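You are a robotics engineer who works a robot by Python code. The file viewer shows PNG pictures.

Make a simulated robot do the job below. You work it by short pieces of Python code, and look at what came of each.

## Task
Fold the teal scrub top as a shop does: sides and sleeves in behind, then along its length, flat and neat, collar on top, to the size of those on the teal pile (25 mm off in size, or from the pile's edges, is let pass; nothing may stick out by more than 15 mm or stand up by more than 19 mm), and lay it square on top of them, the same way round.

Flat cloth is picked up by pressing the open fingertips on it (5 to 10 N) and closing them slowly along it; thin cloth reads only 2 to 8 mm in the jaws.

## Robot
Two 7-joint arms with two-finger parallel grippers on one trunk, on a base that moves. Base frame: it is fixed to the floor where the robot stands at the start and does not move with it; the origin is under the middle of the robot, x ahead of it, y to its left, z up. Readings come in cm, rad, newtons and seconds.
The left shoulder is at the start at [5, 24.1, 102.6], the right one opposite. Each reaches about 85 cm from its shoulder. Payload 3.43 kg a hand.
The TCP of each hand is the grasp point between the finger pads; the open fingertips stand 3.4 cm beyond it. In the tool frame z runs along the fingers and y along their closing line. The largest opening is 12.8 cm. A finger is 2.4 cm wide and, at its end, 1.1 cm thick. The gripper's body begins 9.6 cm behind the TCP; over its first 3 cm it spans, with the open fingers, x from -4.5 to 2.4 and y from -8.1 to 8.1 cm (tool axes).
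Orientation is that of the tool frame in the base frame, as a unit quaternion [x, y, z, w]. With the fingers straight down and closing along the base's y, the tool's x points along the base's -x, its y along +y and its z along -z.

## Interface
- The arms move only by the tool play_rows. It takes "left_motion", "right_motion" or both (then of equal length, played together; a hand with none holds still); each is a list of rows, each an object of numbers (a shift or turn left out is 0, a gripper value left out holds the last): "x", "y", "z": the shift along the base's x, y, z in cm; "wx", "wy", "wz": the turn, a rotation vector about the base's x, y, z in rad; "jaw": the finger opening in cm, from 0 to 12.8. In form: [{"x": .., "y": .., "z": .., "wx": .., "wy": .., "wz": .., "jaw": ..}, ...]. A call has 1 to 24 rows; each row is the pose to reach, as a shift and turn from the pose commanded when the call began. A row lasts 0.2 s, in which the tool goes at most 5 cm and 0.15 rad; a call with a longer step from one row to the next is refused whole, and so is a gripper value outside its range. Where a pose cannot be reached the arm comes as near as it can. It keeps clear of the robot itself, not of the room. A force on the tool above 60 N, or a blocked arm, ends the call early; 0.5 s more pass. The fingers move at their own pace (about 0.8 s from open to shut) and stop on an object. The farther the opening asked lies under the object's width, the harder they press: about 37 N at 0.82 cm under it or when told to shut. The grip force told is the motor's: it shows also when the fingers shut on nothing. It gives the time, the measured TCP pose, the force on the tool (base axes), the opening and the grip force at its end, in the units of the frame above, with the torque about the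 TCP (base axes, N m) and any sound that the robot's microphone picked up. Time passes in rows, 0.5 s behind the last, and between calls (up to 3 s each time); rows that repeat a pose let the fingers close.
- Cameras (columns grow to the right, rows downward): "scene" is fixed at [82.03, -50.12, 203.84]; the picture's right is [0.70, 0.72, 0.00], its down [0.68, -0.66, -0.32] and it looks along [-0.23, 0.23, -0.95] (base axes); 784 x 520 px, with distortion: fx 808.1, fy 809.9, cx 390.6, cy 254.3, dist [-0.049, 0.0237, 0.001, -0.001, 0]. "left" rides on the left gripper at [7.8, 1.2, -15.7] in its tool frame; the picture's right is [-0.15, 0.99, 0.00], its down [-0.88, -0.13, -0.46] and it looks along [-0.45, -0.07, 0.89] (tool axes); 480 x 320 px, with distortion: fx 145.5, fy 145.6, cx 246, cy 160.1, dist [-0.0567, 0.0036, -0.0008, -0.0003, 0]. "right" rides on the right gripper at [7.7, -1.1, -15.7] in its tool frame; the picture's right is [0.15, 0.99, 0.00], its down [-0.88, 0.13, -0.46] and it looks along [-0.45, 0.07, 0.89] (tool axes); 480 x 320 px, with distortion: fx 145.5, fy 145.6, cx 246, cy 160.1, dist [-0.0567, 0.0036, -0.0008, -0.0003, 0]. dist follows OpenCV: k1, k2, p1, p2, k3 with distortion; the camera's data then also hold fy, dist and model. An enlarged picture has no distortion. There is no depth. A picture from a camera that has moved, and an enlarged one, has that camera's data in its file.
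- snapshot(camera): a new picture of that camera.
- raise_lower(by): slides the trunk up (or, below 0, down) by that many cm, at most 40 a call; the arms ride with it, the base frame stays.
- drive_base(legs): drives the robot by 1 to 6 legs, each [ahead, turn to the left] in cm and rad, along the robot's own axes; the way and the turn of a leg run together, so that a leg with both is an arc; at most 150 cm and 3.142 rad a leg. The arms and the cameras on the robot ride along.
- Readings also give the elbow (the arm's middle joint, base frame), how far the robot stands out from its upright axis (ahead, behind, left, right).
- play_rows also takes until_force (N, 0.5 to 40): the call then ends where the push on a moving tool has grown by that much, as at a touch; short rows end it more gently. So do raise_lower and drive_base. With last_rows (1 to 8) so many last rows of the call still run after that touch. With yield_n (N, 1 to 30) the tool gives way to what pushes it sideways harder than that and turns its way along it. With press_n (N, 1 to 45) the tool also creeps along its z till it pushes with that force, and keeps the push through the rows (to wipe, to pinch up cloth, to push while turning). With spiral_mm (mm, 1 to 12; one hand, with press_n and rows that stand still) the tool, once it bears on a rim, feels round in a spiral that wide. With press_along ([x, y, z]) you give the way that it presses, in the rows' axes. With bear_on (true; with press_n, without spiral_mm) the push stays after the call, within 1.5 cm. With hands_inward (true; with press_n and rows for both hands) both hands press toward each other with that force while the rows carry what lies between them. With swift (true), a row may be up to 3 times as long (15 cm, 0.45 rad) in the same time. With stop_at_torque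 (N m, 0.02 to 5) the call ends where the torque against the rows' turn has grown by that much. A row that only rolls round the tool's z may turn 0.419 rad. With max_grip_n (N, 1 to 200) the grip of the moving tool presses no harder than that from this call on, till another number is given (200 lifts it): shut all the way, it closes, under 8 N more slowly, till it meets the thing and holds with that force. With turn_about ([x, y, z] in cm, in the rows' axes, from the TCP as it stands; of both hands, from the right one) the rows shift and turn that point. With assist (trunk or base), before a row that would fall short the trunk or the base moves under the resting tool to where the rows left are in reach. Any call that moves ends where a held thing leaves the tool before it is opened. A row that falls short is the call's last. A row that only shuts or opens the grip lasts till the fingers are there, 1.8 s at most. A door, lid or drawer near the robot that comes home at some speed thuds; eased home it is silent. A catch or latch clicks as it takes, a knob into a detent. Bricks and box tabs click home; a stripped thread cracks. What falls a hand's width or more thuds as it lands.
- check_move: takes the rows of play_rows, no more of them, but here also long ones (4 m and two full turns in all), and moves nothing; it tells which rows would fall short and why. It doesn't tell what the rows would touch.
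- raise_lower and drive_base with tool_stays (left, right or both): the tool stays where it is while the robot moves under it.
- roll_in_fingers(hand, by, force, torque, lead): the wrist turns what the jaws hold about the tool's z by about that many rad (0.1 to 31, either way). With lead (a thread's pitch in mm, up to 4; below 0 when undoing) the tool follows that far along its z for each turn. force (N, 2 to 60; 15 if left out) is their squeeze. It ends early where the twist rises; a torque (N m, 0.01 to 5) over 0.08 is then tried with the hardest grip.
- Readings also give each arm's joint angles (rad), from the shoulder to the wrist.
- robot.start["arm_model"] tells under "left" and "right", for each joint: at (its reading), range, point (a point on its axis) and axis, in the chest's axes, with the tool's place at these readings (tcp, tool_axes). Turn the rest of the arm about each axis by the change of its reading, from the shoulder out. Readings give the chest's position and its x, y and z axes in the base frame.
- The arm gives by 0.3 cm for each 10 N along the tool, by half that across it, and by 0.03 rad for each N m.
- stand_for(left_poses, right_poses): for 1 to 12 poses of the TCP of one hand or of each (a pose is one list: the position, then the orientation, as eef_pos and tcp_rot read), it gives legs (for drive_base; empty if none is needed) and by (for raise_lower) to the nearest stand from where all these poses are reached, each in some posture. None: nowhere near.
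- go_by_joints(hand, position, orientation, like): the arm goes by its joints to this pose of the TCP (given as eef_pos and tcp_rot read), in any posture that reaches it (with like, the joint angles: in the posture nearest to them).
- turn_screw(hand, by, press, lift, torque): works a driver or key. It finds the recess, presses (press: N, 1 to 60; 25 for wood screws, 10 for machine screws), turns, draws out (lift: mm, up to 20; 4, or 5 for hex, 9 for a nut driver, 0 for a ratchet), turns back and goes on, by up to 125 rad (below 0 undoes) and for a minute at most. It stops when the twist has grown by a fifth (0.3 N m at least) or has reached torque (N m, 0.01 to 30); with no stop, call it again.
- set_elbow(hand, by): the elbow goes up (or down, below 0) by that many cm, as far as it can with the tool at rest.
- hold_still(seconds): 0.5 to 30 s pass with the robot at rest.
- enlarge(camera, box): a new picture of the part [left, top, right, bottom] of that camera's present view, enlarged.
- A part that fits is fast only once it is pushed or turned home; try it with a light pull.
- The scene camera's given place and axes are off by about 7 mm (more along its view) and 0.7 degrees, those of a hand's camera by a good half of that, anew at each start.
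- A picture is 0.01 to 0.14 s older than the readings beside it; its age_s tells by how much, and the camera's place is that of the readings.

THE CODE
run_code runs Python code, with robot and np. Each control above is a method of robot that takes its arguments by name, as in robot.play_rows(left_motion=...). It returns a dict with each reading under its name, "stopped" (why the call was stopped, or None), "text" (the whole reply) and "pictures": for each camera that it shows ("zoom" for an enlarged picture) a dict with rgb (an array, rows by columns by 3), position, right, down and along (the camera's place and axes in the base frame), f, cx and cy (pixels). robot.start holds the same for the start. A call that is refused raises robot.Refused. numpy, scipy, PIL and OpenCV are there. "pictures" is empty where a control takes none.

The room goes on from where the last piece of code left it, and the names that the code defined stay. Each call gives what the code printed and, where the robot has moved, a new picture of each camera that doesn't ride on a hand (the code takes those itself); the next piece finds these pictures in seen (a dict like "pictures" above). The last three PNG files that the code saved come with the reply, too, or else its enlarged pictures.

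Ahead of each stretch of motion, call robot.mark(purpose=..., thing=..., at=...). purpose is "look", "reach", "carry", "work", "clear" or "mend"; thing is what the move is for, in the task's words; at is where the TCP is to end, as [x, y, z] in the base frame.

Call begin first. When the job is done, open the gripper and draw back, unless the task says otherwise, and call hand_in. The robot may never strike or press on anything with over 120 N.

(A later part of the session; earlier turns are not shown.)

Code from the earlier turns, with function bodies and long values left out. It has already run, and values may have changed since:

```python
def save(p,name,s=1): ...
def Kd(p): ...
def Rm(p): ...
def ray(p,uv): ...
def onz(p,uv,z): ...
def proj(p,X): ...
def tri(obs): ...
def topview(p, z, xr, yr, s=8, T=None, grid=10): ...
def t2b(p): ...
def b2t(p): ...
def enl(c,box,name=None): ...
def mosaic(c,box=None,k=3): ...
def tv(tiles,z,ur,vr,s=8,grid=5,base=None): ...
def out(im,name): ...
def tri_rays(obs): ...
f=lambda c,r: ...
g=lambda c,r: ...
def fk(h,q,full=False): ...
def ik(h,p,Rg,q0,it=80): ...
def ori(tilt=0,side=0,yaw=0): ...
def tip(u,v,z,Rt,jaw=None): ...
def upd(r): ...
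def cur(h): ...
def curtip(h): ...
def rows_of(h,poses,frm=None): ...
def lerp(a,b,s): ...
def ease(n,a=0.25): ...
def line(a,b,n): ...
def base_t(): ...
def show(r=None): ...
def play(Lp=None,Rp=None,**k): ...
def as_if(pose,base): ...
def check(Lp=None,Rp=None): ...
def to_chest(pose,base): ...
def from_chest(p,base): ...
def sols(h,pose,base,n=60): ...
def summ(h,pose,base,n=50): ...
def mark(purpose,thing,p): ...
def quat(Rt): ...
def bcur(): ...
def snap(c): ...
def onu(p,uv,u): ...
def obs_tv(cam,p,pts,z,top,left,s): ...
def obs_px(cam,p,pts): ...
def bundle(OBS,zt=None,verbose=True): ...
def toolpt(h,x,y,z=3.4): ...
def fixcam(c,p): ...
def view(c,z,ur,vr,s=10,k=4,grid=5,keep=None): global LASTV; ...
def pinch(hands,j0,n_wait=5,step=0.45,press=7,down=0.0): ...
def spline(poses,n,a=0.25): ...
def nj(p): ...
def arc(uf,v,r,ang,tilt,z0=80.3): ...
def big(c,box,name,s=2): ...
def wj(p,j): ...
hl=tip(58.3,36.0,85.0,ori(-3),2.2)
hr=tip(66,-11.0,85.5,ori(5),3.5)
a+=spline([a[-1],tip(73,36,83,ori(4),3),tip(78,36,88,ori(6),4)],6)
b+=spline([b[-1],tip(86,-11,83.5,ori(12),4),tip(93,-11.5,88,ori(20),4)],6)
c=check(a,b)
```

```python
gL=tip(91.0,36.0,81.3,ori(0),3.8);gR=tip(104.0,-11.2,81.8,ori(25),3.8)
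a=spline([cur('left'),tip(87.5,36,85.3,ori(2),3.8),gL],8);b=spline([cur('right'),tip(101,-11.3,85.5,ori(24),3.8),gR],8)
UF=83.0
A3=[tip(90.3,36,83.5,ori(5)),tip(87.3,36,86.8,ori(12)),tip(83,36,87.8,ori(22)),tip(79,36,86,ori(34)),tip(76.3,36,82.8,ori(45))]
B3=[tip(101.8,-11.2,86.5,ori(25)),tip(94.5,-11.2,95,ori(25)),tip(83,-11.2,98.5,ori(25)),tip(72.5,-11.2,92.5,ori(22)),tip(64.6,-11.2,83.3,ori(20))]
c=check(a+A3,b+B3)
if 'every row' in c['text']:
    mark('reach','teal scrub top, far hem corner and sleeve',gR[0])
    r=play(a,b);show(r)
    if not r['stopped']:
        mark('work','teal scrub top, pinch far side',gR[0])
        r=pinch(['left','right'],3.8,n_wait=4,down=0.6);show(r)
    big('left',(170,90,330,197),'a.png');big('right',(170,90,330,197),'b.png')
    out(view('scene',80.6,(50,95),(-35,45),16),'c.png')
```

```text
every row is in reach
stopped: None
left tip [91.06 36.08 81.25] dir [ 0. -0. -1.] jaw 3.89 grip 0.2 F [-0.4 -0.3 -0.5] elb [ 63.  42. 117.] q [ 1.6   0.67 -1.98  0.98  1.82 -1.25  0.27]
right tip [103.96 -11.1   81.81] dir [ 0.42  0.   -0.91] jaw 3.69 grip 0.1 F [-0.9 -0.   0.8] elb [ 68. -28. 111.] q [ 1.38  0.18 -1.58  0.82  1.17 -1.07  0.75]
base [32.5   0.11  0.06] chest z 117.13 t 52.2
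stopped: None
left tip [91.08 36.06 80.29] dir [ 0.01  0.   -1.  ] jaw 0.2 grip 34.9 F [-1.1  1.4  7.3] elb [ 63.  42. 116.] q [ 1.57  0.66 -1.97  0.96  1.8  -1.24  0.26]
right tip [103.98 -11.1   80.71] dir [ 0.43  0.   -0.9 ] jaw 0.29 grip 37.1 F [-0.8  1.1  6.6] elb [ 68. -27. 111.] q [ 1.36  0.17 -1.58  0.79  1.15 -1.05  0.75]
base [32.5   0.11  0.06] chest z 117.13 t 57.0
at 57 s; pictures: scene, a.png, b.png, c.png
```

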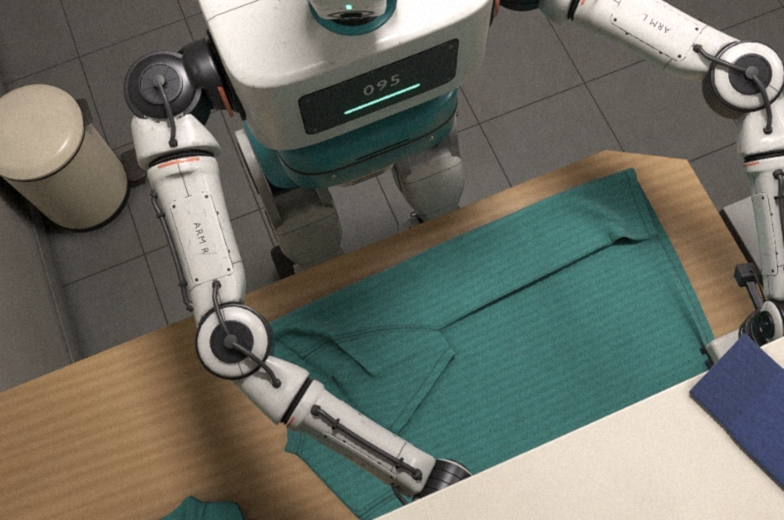

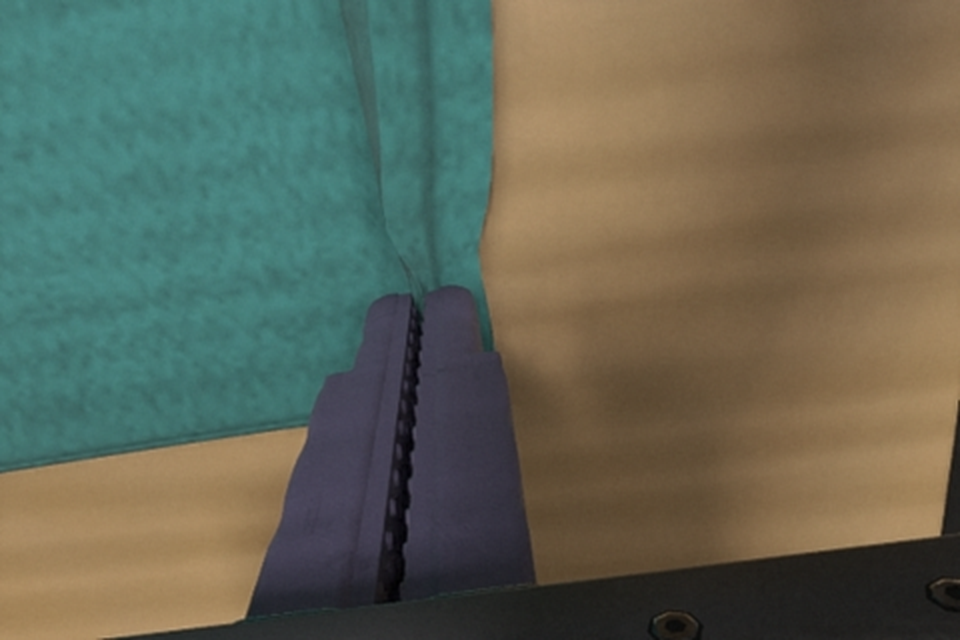

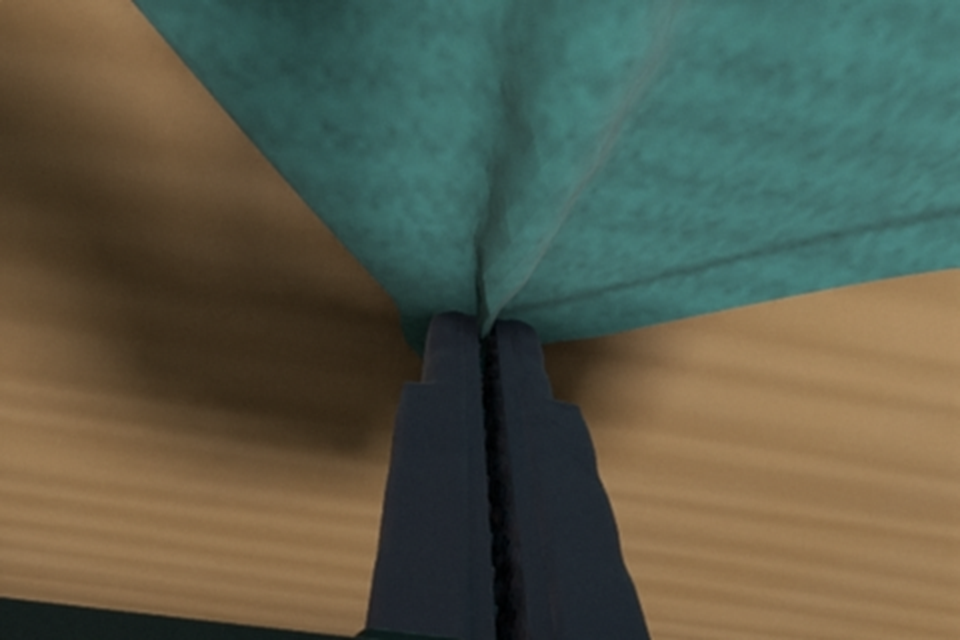

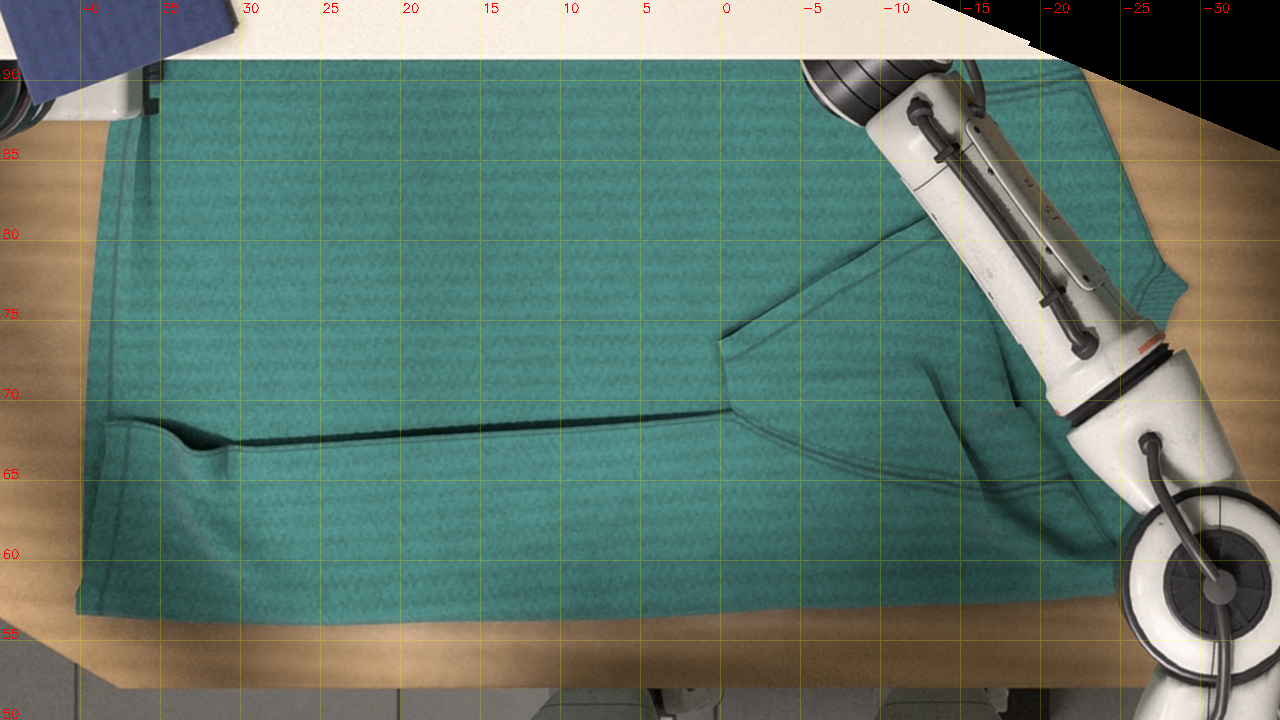

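```python
A3=[nj(cur('left')),tip(90.2,36,83.2,ori(5)),tip(87.6,36.2,85.9,ori(13)),tip(84.2,36.5,87.0,ori(23)),tip(80.8,36.8,85.6,ori(35)),tip(78.4,37,82.9,ori(45))]
B3=[nj(cur('right')),tip(102.2,-11.1,86.7,ori(25)),tip(95.3,-10.9,95,ori(25)),tip(84.8,-10.6,98.6,ori(25)),tip(75,-10.3,92.5,ori(25)),tip(67.5,-10.1,83.5,ori(26))]
a=spline(A3,22,0.2);b=spline(B3,22,0.2)
c=check(a,b)
if 'every row' in c['text']:
    mark('work','teal scrub top, fold far side',b[-1][0])
    r=play(a,b);show(r)
    save(snap('left'),'a.png',2);save(snap('right'),'b.png',2)
    out(view('scene',80.8,(50,95),(-35,45),16),'c.png')
```

```text
every row is in reach
stopped: None
left tip [78.37 36.91 82.56] dir [ 0.71 -0.01 -0.71] jaw 0.18 grip 34.7 F [ 2.3 -0.6 -0.4] elb [ 40.  55. 116.] q [ 1.55  1.53 -2.18  2.26  0.25 -0.72  1.4 ]
right tip [ 67.48 -10.2   83.01] dir [ 0.43  0.   -0.9 ] jaw 0.29 grip 36.7 F [-0.7  0.4  0.9] elb [ 64. -39. 110.] q [ 1.33  0.57 -1.79  2.43  0.75 -1.65  1.9 ]
base [32.5   0.11  0.06] chest z 117.15 t 61.8
at 62 s; pictures: scene, a.png, b.png, c.png
```

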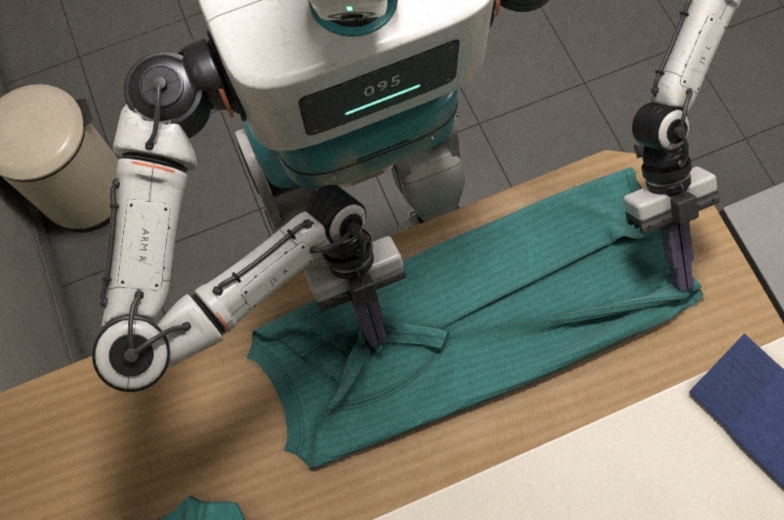

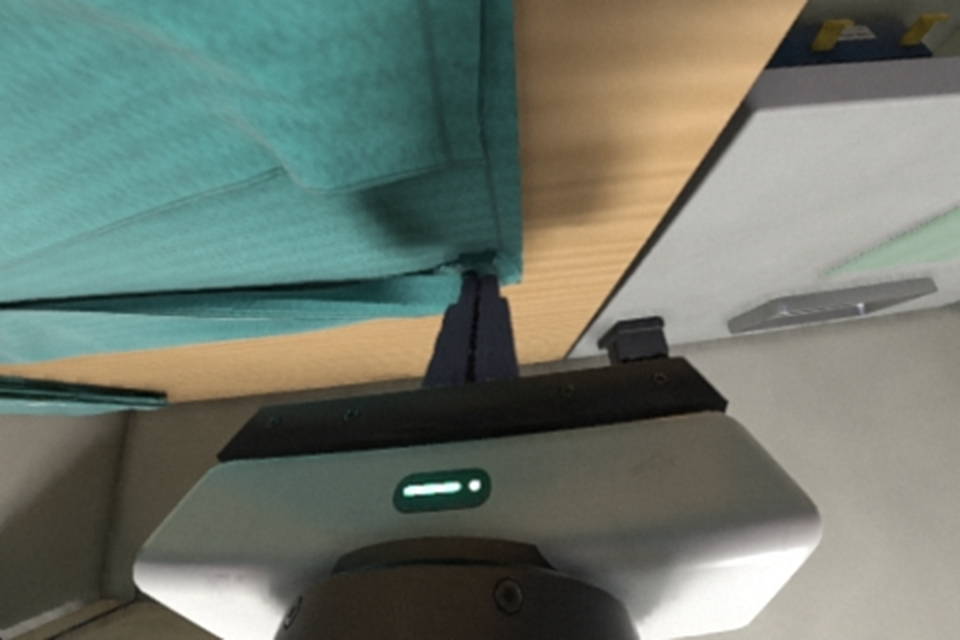

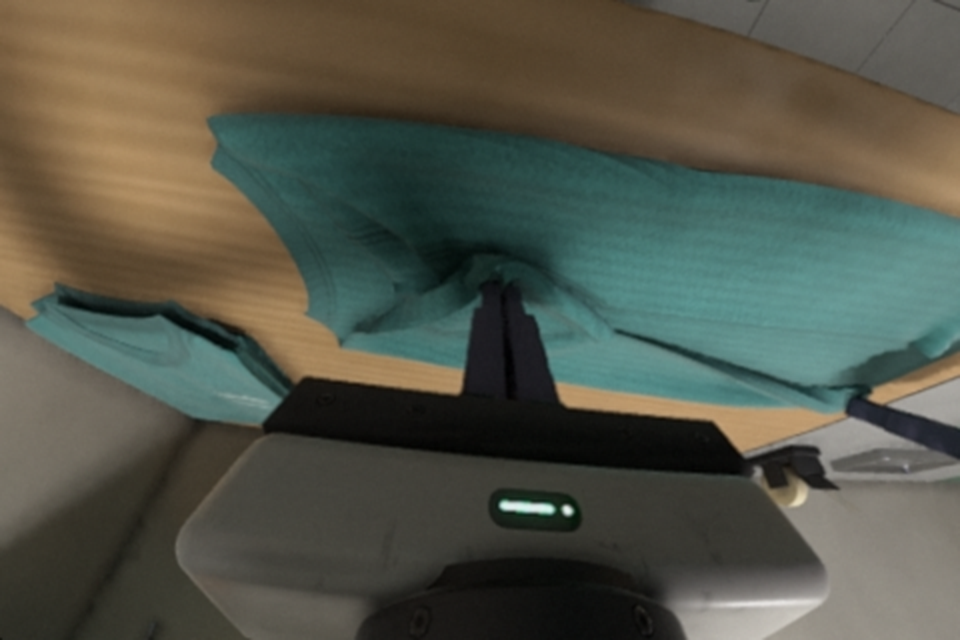

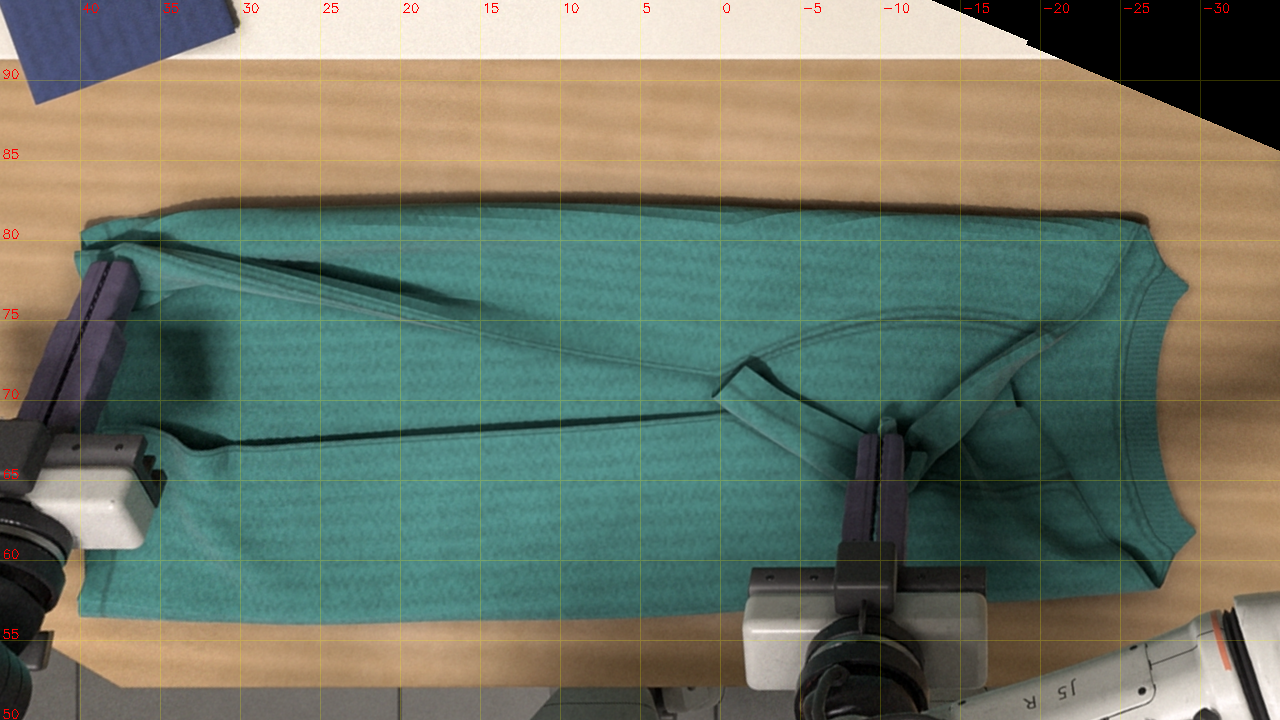

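```python
A4=[nj(cur('left')),tip(80.5,36.8,84.8,ori(40)),tip(83.5,36.6,86.4,ori(32)),tip(86.0,36.5,85.8,ori(26))]
B4=[nj(cur('right')),tip(74.5,-10.3,90.8,ori(25)),tip(82,-10.5,97.0,ori(25)),tip(86.3,-10.6,96.3,ori(25))]
A5=[A4[-1],tip(83.2,36.7,84.4,ori(36)),tip(80.7,36.9,82.7,ori(45))];B5=[B4[-1],tip(78.5,-10.4,89.8,ori(28)),tip(70.6,-10.2,83.3,ori(32))]
a=spline(A4,12);b=spline(B4,12);a+=spline(A5,12);b+=spline(B5,12)
c=check(a,b)
if 'every row' in c['text']:
    mark('mend','teal scrub top, far fold width',b[-1][0])
    r=play(a,b);show(r)
    big('scene',(540,220,740,353),'a.png');big('scene',(270,290,490,436),'b.png')
    out(view('scene',80.8,(50,95),(-35,45),16),'c.png')
```

```text
every row is in reach
stopped: None
left tip [80.71 36.95 82.65] dir [ 0.7   0.   -0.71] jaw 0.18 grip 34.2 F [ 1.9 -1.1 -0.5] elb [ 42.  55. 116.] q [ 1.48  1.47 -2.06  2.19  0.32 -0.73  1.37]
right tip [ 70.59 -10.16  83.34] dir [ 0.53  0.   -0.85] jaw 0.27 grip 36.5 F [-0.2 -0.7  1. ] elb [ 64. -39. 110.] q [ 1.33  0.57 -1.83  2.4   0.61 -1.65  1.89]
base [32.5   0.11  0.06] chest z 117.12 t 67.1
at 67 s; pictures: scene, a.png, b.png, c.png
```

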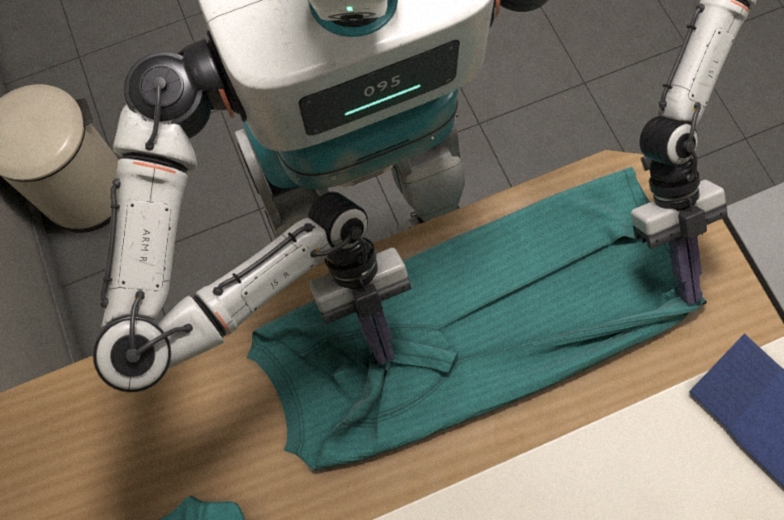

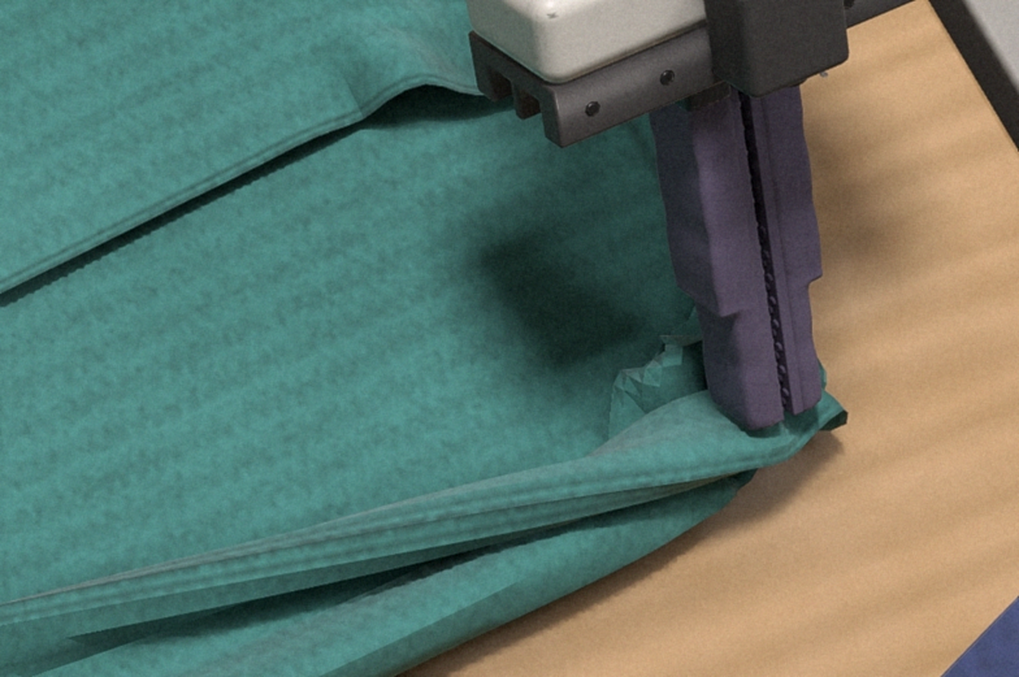

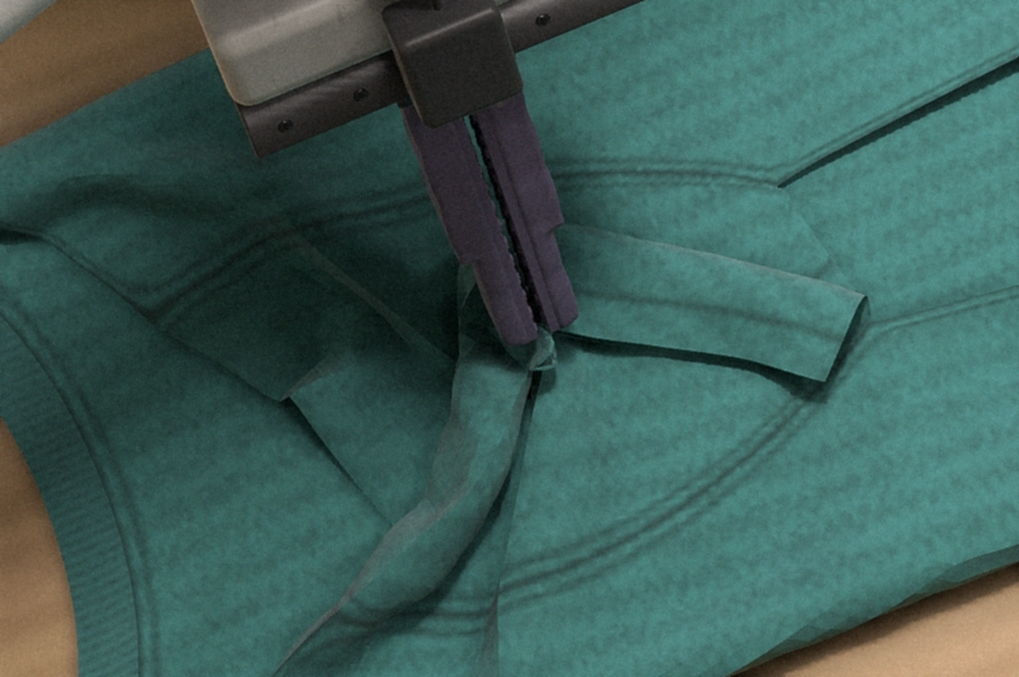

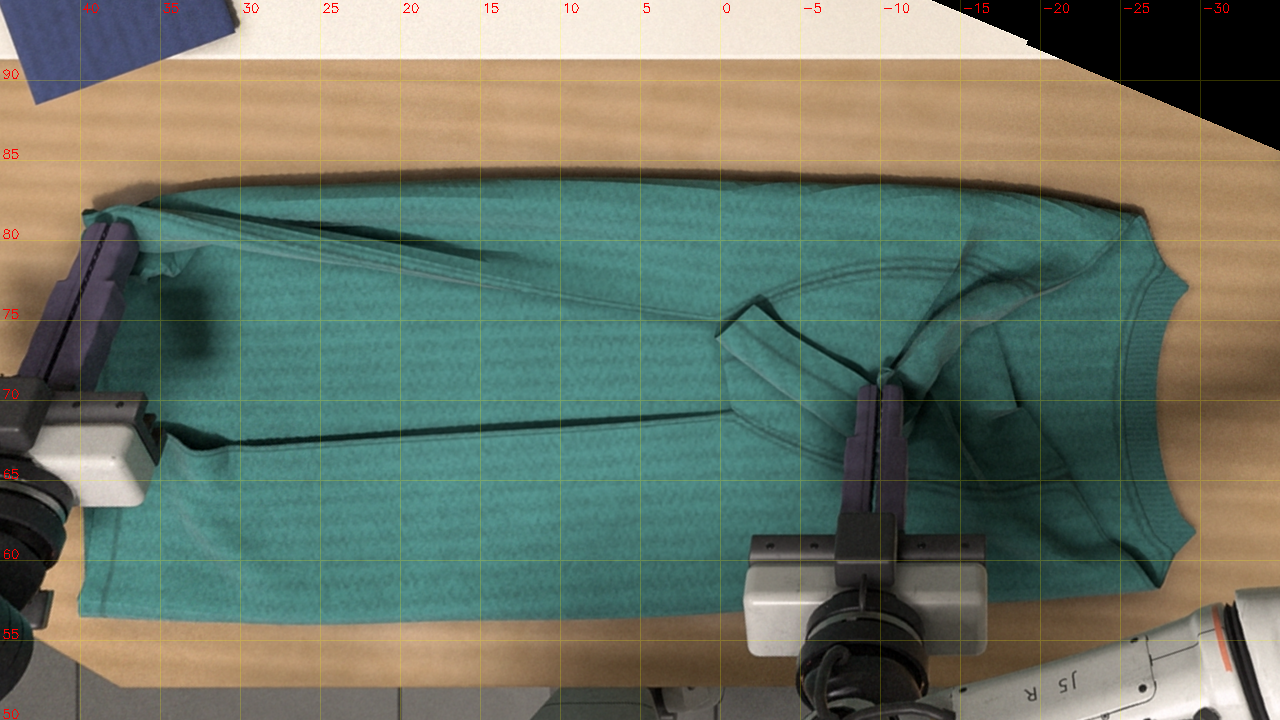

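```python
pl=cur('left');pr=cur('right')
a=[wj(pl,j) for j in (1.2,2.4,3.4,3.6)]+spline([wj(pl,3.6),tip(79.3,36.9,85.5,ori(38),3.6),tip(81,36.5,88.5,ori(18),3.2),tip(84,36,87.5,ori(0),2.5)],10)
b=[wj(pr,j) for j in (1.2,2.4,3.4,3.6)]+spline([wj(pr,3.6),tip(69.8,-10.2,86,ori(28),3.6),tip(74,-10,88.5,ori(14),3.6),tip(80,-10,88,ori(0),3.6)],10)
c=check(a,b)
if 'every row' in c['text']:
    mark('clear','teal scrub top, far side',b[-1][0])
    r=play(a,b);show(r)
    big('left',(150,60,330,180),'a.png');big('right',(150,20,360,160),'b.png')
    out(view('scene',80.8,(50,95),(-35,45),16),'c.png')
```

```text
every row is in reach
Traceback (most recent call last):
  File "code32", line 8, in <module>
    r=play(a,b);show(r)
  File "code8", line 46, in play
    return upd(robot.play_rows(**a,**k))
               ~~~~~~~~~~~~~~~^^^^^^^^^
Refused: row 10 steps farther than a row can; nothing moved
at 67 s; pictures: scene
```

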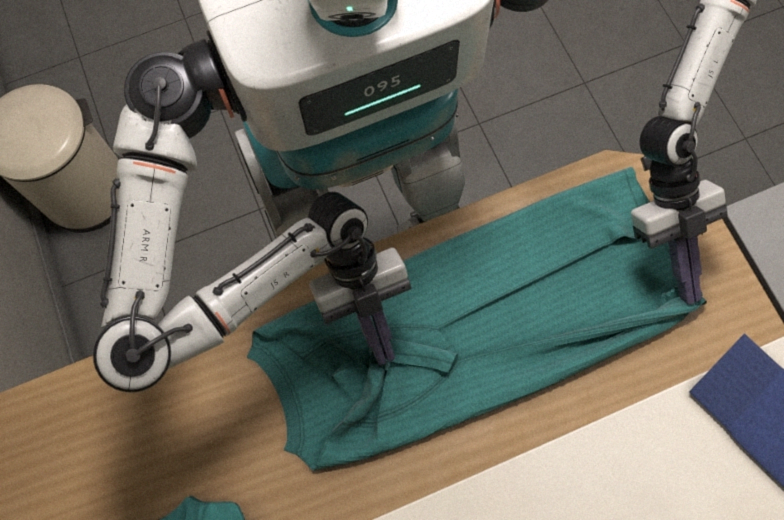

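```python
a=[wj(pl,j) for j in (1.2,2.4,3.4,3.6)]+spline([wj(pl,3.6),tip(79.3,36.9,85.5,ori(36),3.6),tip(81,36.5,88.5,ori(18),3.2),tip(84,36,87.5,ori(0),2.5)],12)
b=[wj(pr,j) for j in (1.2,2.4,3.4,3.6)]+spline([wj(pr,3.6),tip(69.8,-10.2,86,ori(28),3.6),tip(74,-10,88.5,ori(14),3.6),tip(80,-10,88,ori(0),3.6)],12)
r=play(a,b);show(r)
big('left',(150,60,330,180),'a.png');big('right',(150,20,360,160),'b.png')
out(view('scene',80.8,(50,95),(-35,45),16),'c.png')
```

```text
stopped: None
left tip [84.   36.03 87.5 ] dir [ 0.  0. -1.] jaw 2.68 grip 0.0 F [ 0.1 -0.6 -0.1] elb [ 57.  48. 120.] q [ 1.73  0.94 -1.89  1.46  1.69 -1.39  0.49]
right tip [80.02 -9.97 87.94] dir [ 0. -0. -1.] jaw 3.67 grip 0.0 F [-0.7  0.8  0.3] elb [ 66. -36. 114.] q [ 1.47  0.48 -1.5   1.62  1.48 -1.6   1.15]
base [32.49  0.11  0.06] chest z 117.05 t 72.6
at 73 s; pictures: scene, a.png, b.png, c.png
```

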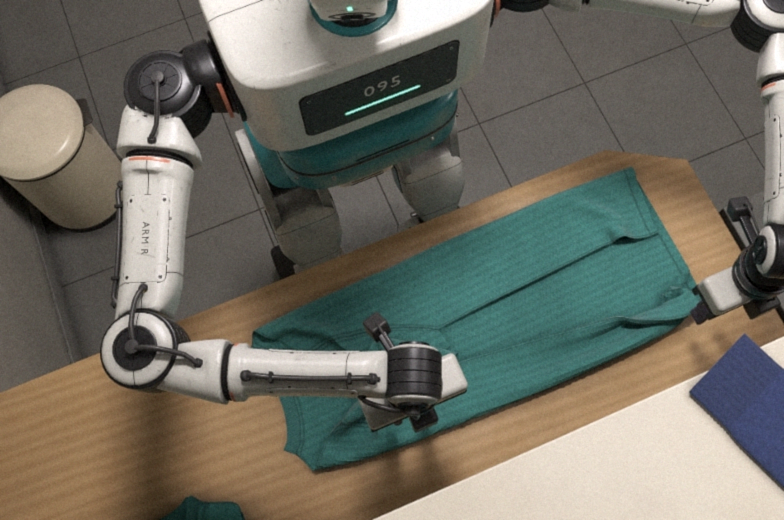

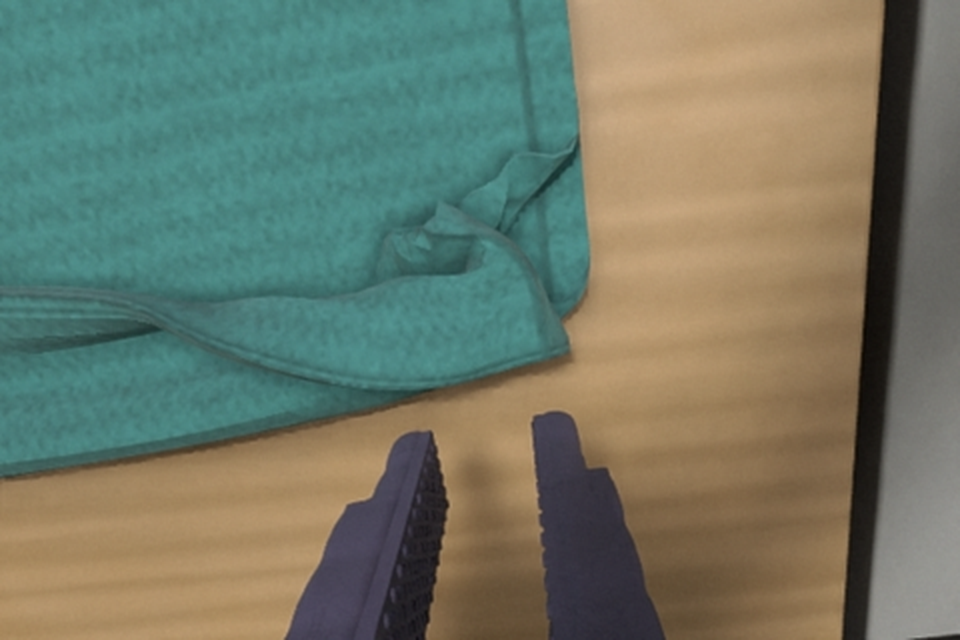

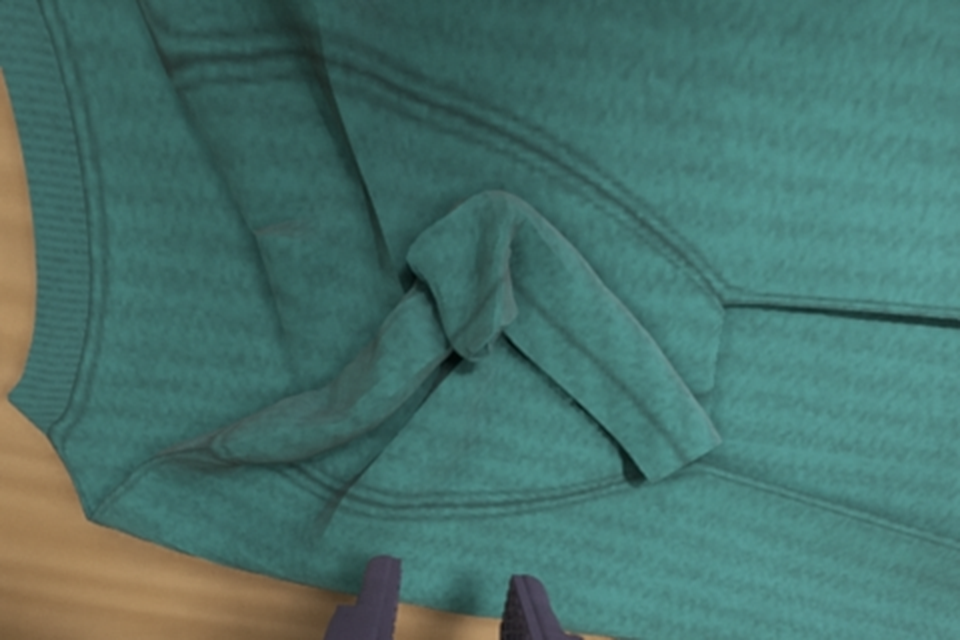

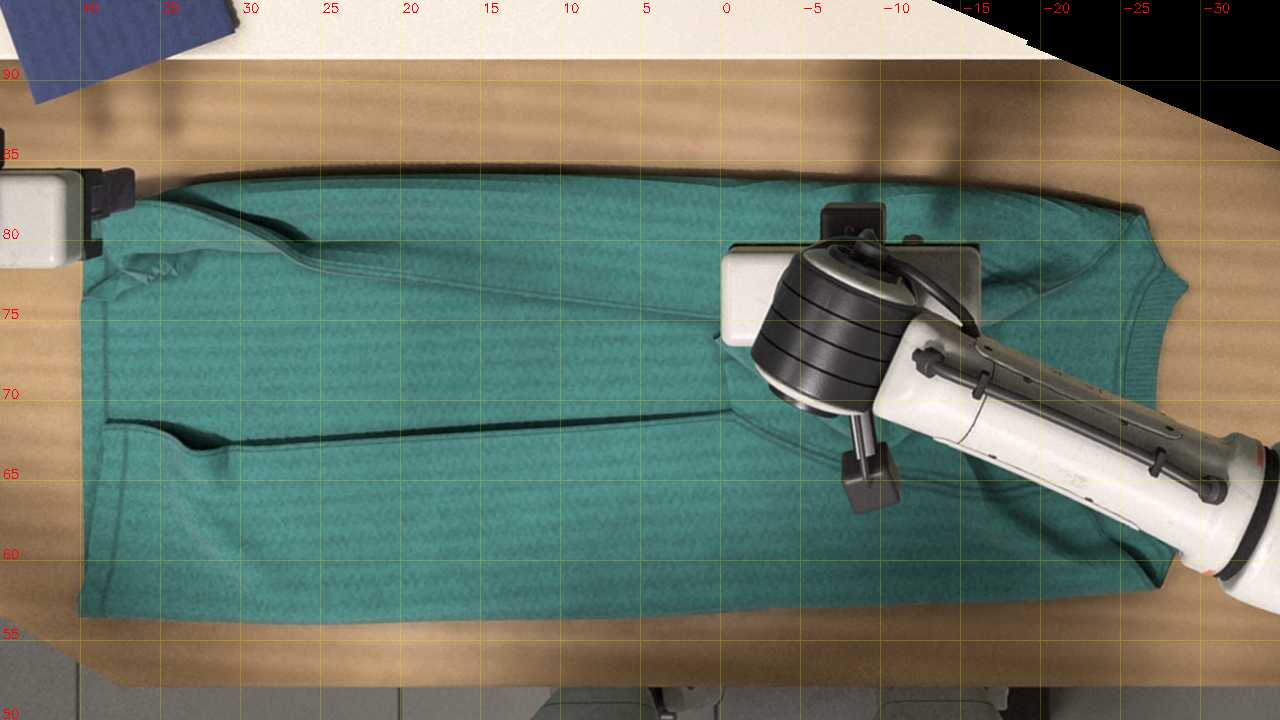

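```python
out(view('left',81,(68,90),(18,44),36,k=5,grid=2),'a.png');VL=LASTV
out(view('right',81,(58,88),(-30,6),30,k=5,grid=2),'b.png');VR=LASTV
pr_=fixcam('right',snap('right'));print(proj(pr_,t2b([[80,36,81]])))
uv=proj(pr_,t2b([[80,34,81]]))[0];big('right',(min(400,uv[0]-40),uv[1]-27,min(480,uv[0]+40),uv[1]+27),'c.png')
```

```text
[[441.97223438 165.36148831]]
at 73 s; pictures: a.png, b.png, c.png
```

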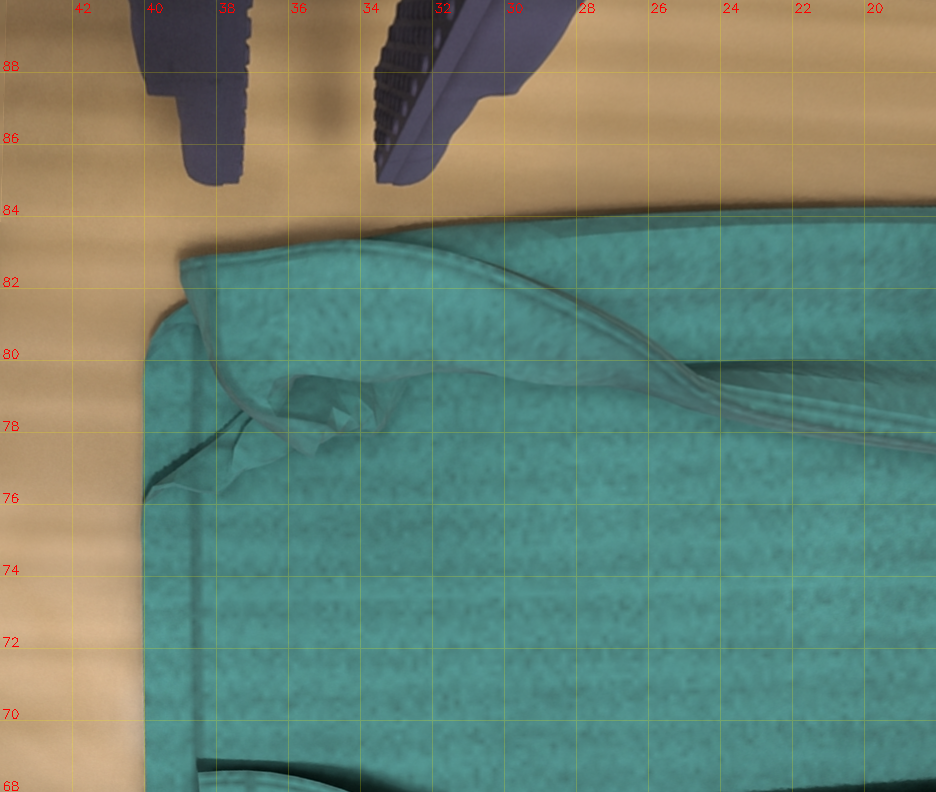

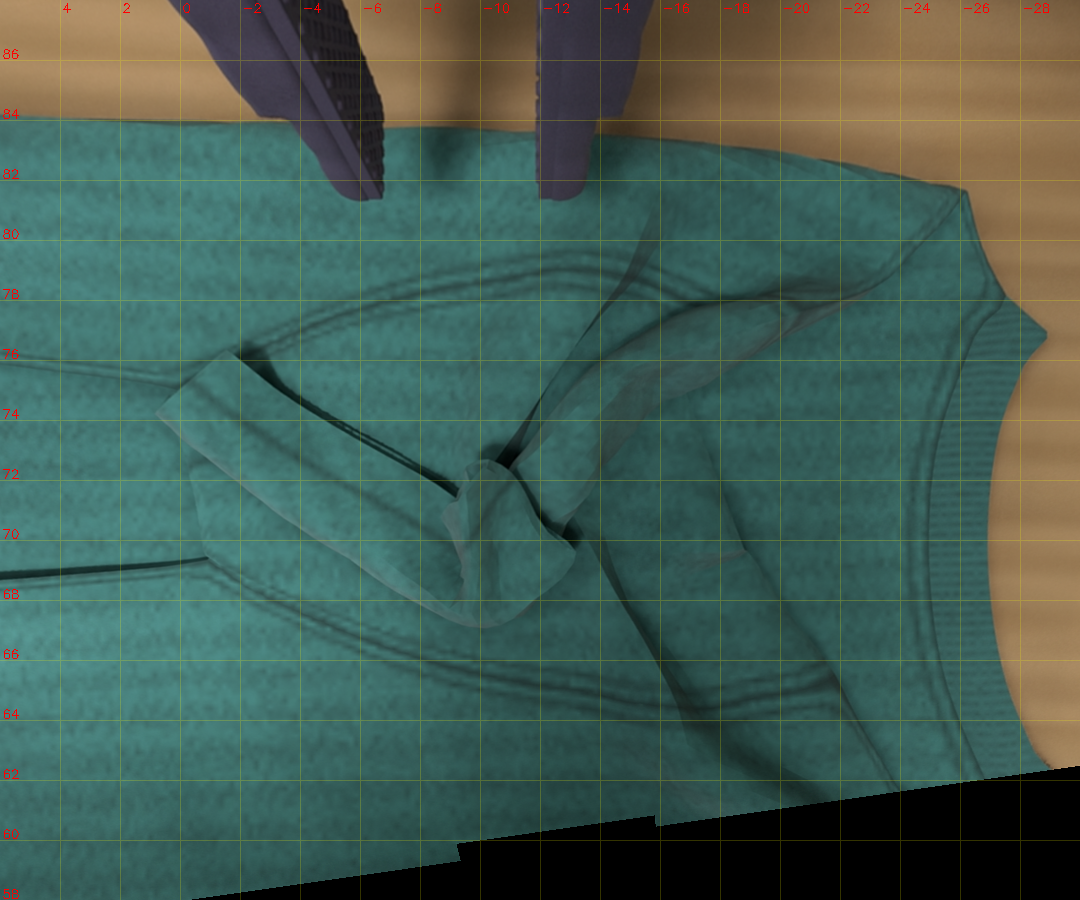

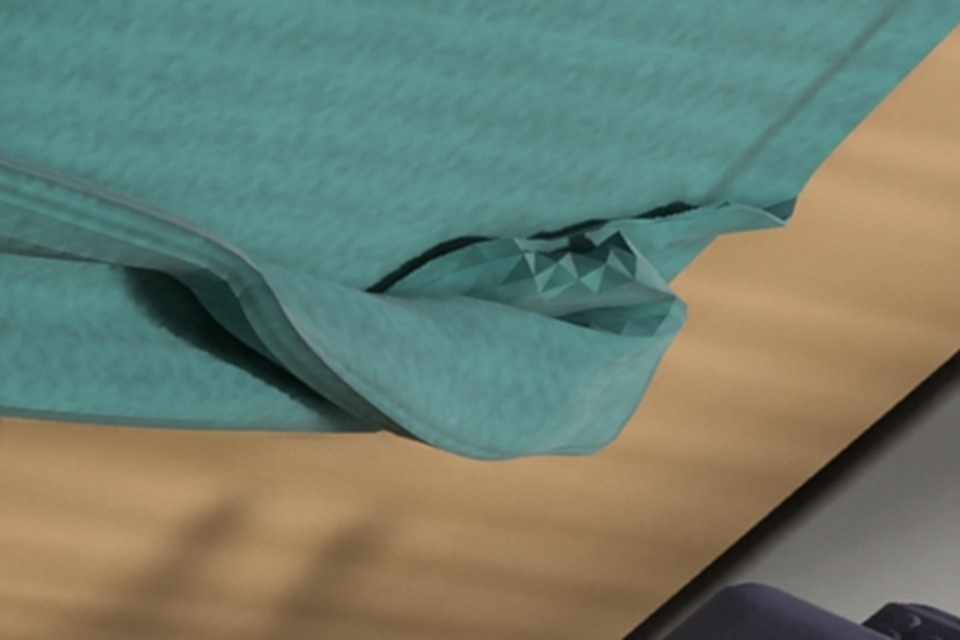

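```python
a=spline([cur('left'),tip(85.6,35.4,84,ori(-6),3.2),tip(85.6,35.2,81.7,ori(-10),3.4)],5);b=spline([cur('right'),tip(78.5,-10.2,84,ori(-3),3.3),tip(77,-10.3,81.8,ori(-5),3.2)],5)
a+=spline([a[-1],tip(80.5,35.4,81.55,ori(-8),3.4),tip(75.5,35.8,81.15,ori(-3),3.4),tip(70.5,36,81.1,ori(0),3.4)],13);b+=line(b[-1],tip(59.3,-10.8,81.5,ori(-3),3.2),13)
a+=spline([a[-1],tip(69,36,84,ori(0),3.4),tip(68,36,90,ori(0),3.4)],6);b+=spline([b[-1],tip(58.3,-10.8,84.5,ori(-3),3.2),tip(58.3,-10.8,90,ori(-3),3.2)],6)
c=check(a,b)
if 'every row' in c['text']:
    mark('mend','teal scrub top, curled far cuff and hem corner',b[-1][0])
    r=play(a,b);show(r)
    big('scene',(560,220,740,340),'a.png');big('scene',(250,290,490,450),'b.png')
    out(view('scene',80.8,(50,95),(-35,45),16),'c.png')
```

```text
every row is in reach
stopped: None
left tip [67.96 36.02 89.99] dir [ 0. -0. -1.] jaw 3.29 grip 0.0 F [-0.3 -0.6 -0.1] elb [ 44.  54. 118.] q [ 1.83  1.4  -1.86  2.14  1.59 -1.52  0.73]
right tip [ 58.26 -10.87  90.03] dir [-0.05  0.   -1.  ] jaw 3.17 grip 0.0 F [-0.3  1.8 -1.6] elb [ 64. -41. 114.] q [ 1.44  0.63 -1.45  2.4   1.58 -1.66  1.78]
base [32.5   0.11  0.06] chest z 117.19 t 77.8
at 78 s; pictures: scene, a.png, b.png, c.png
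```

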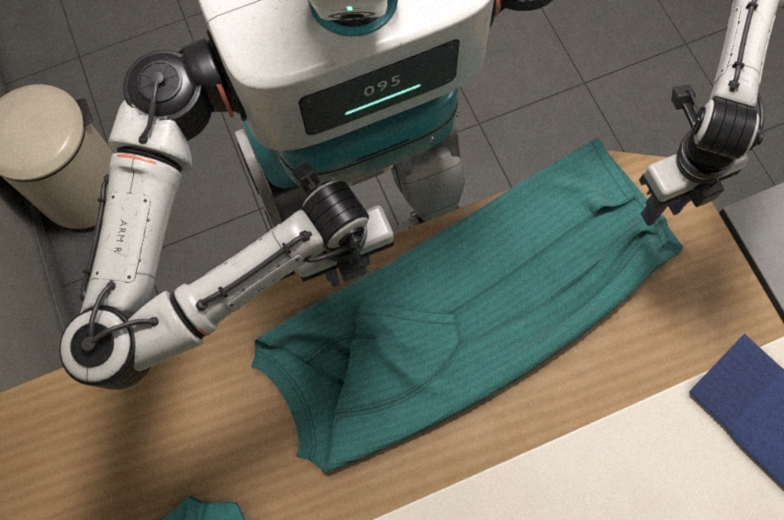

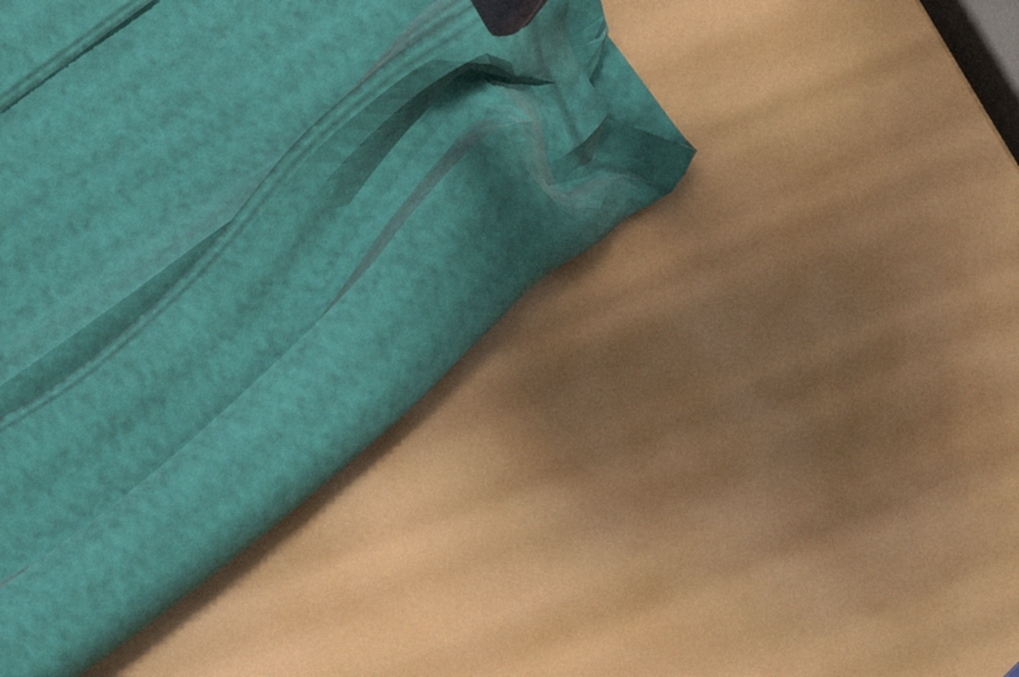

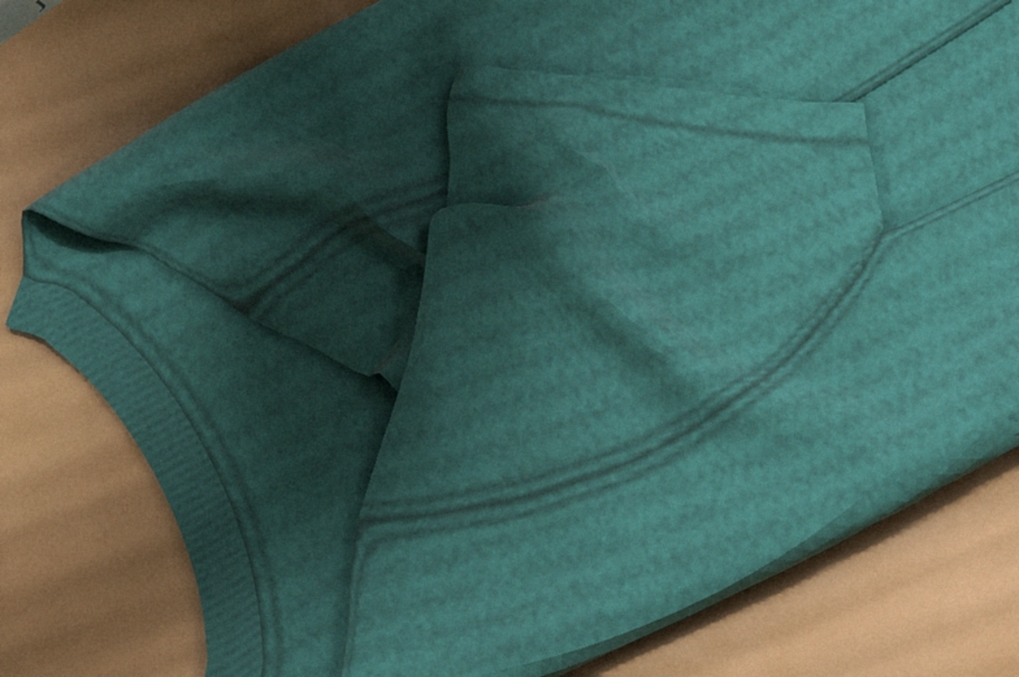

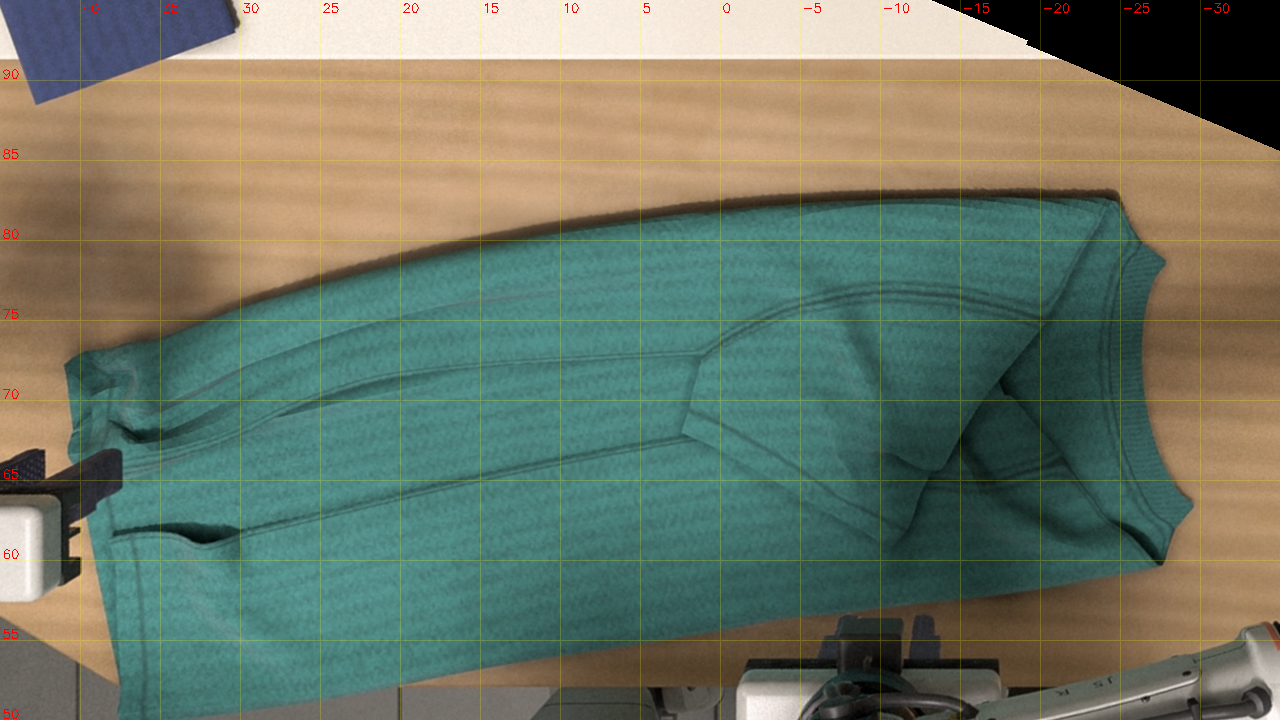

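```python
big('left',(190,110,320,197),'a.png')
pr_=fixcam('right',snap('right'));uv=proj(pr_,t2b([[68,36,81]]))[0];print(uv)
big('right',(min(400,uv[0]-40),uv[1]-27,min(480,uv[0]+40),uv[1]+27),'b.png')
out(view('scene',80.8,(46,82),(10,48),28,grid=2),'c.png')
```

```text
[411.75419874 194.83576444]
at 78 s; pictures: a.png, b.png, c.png
```

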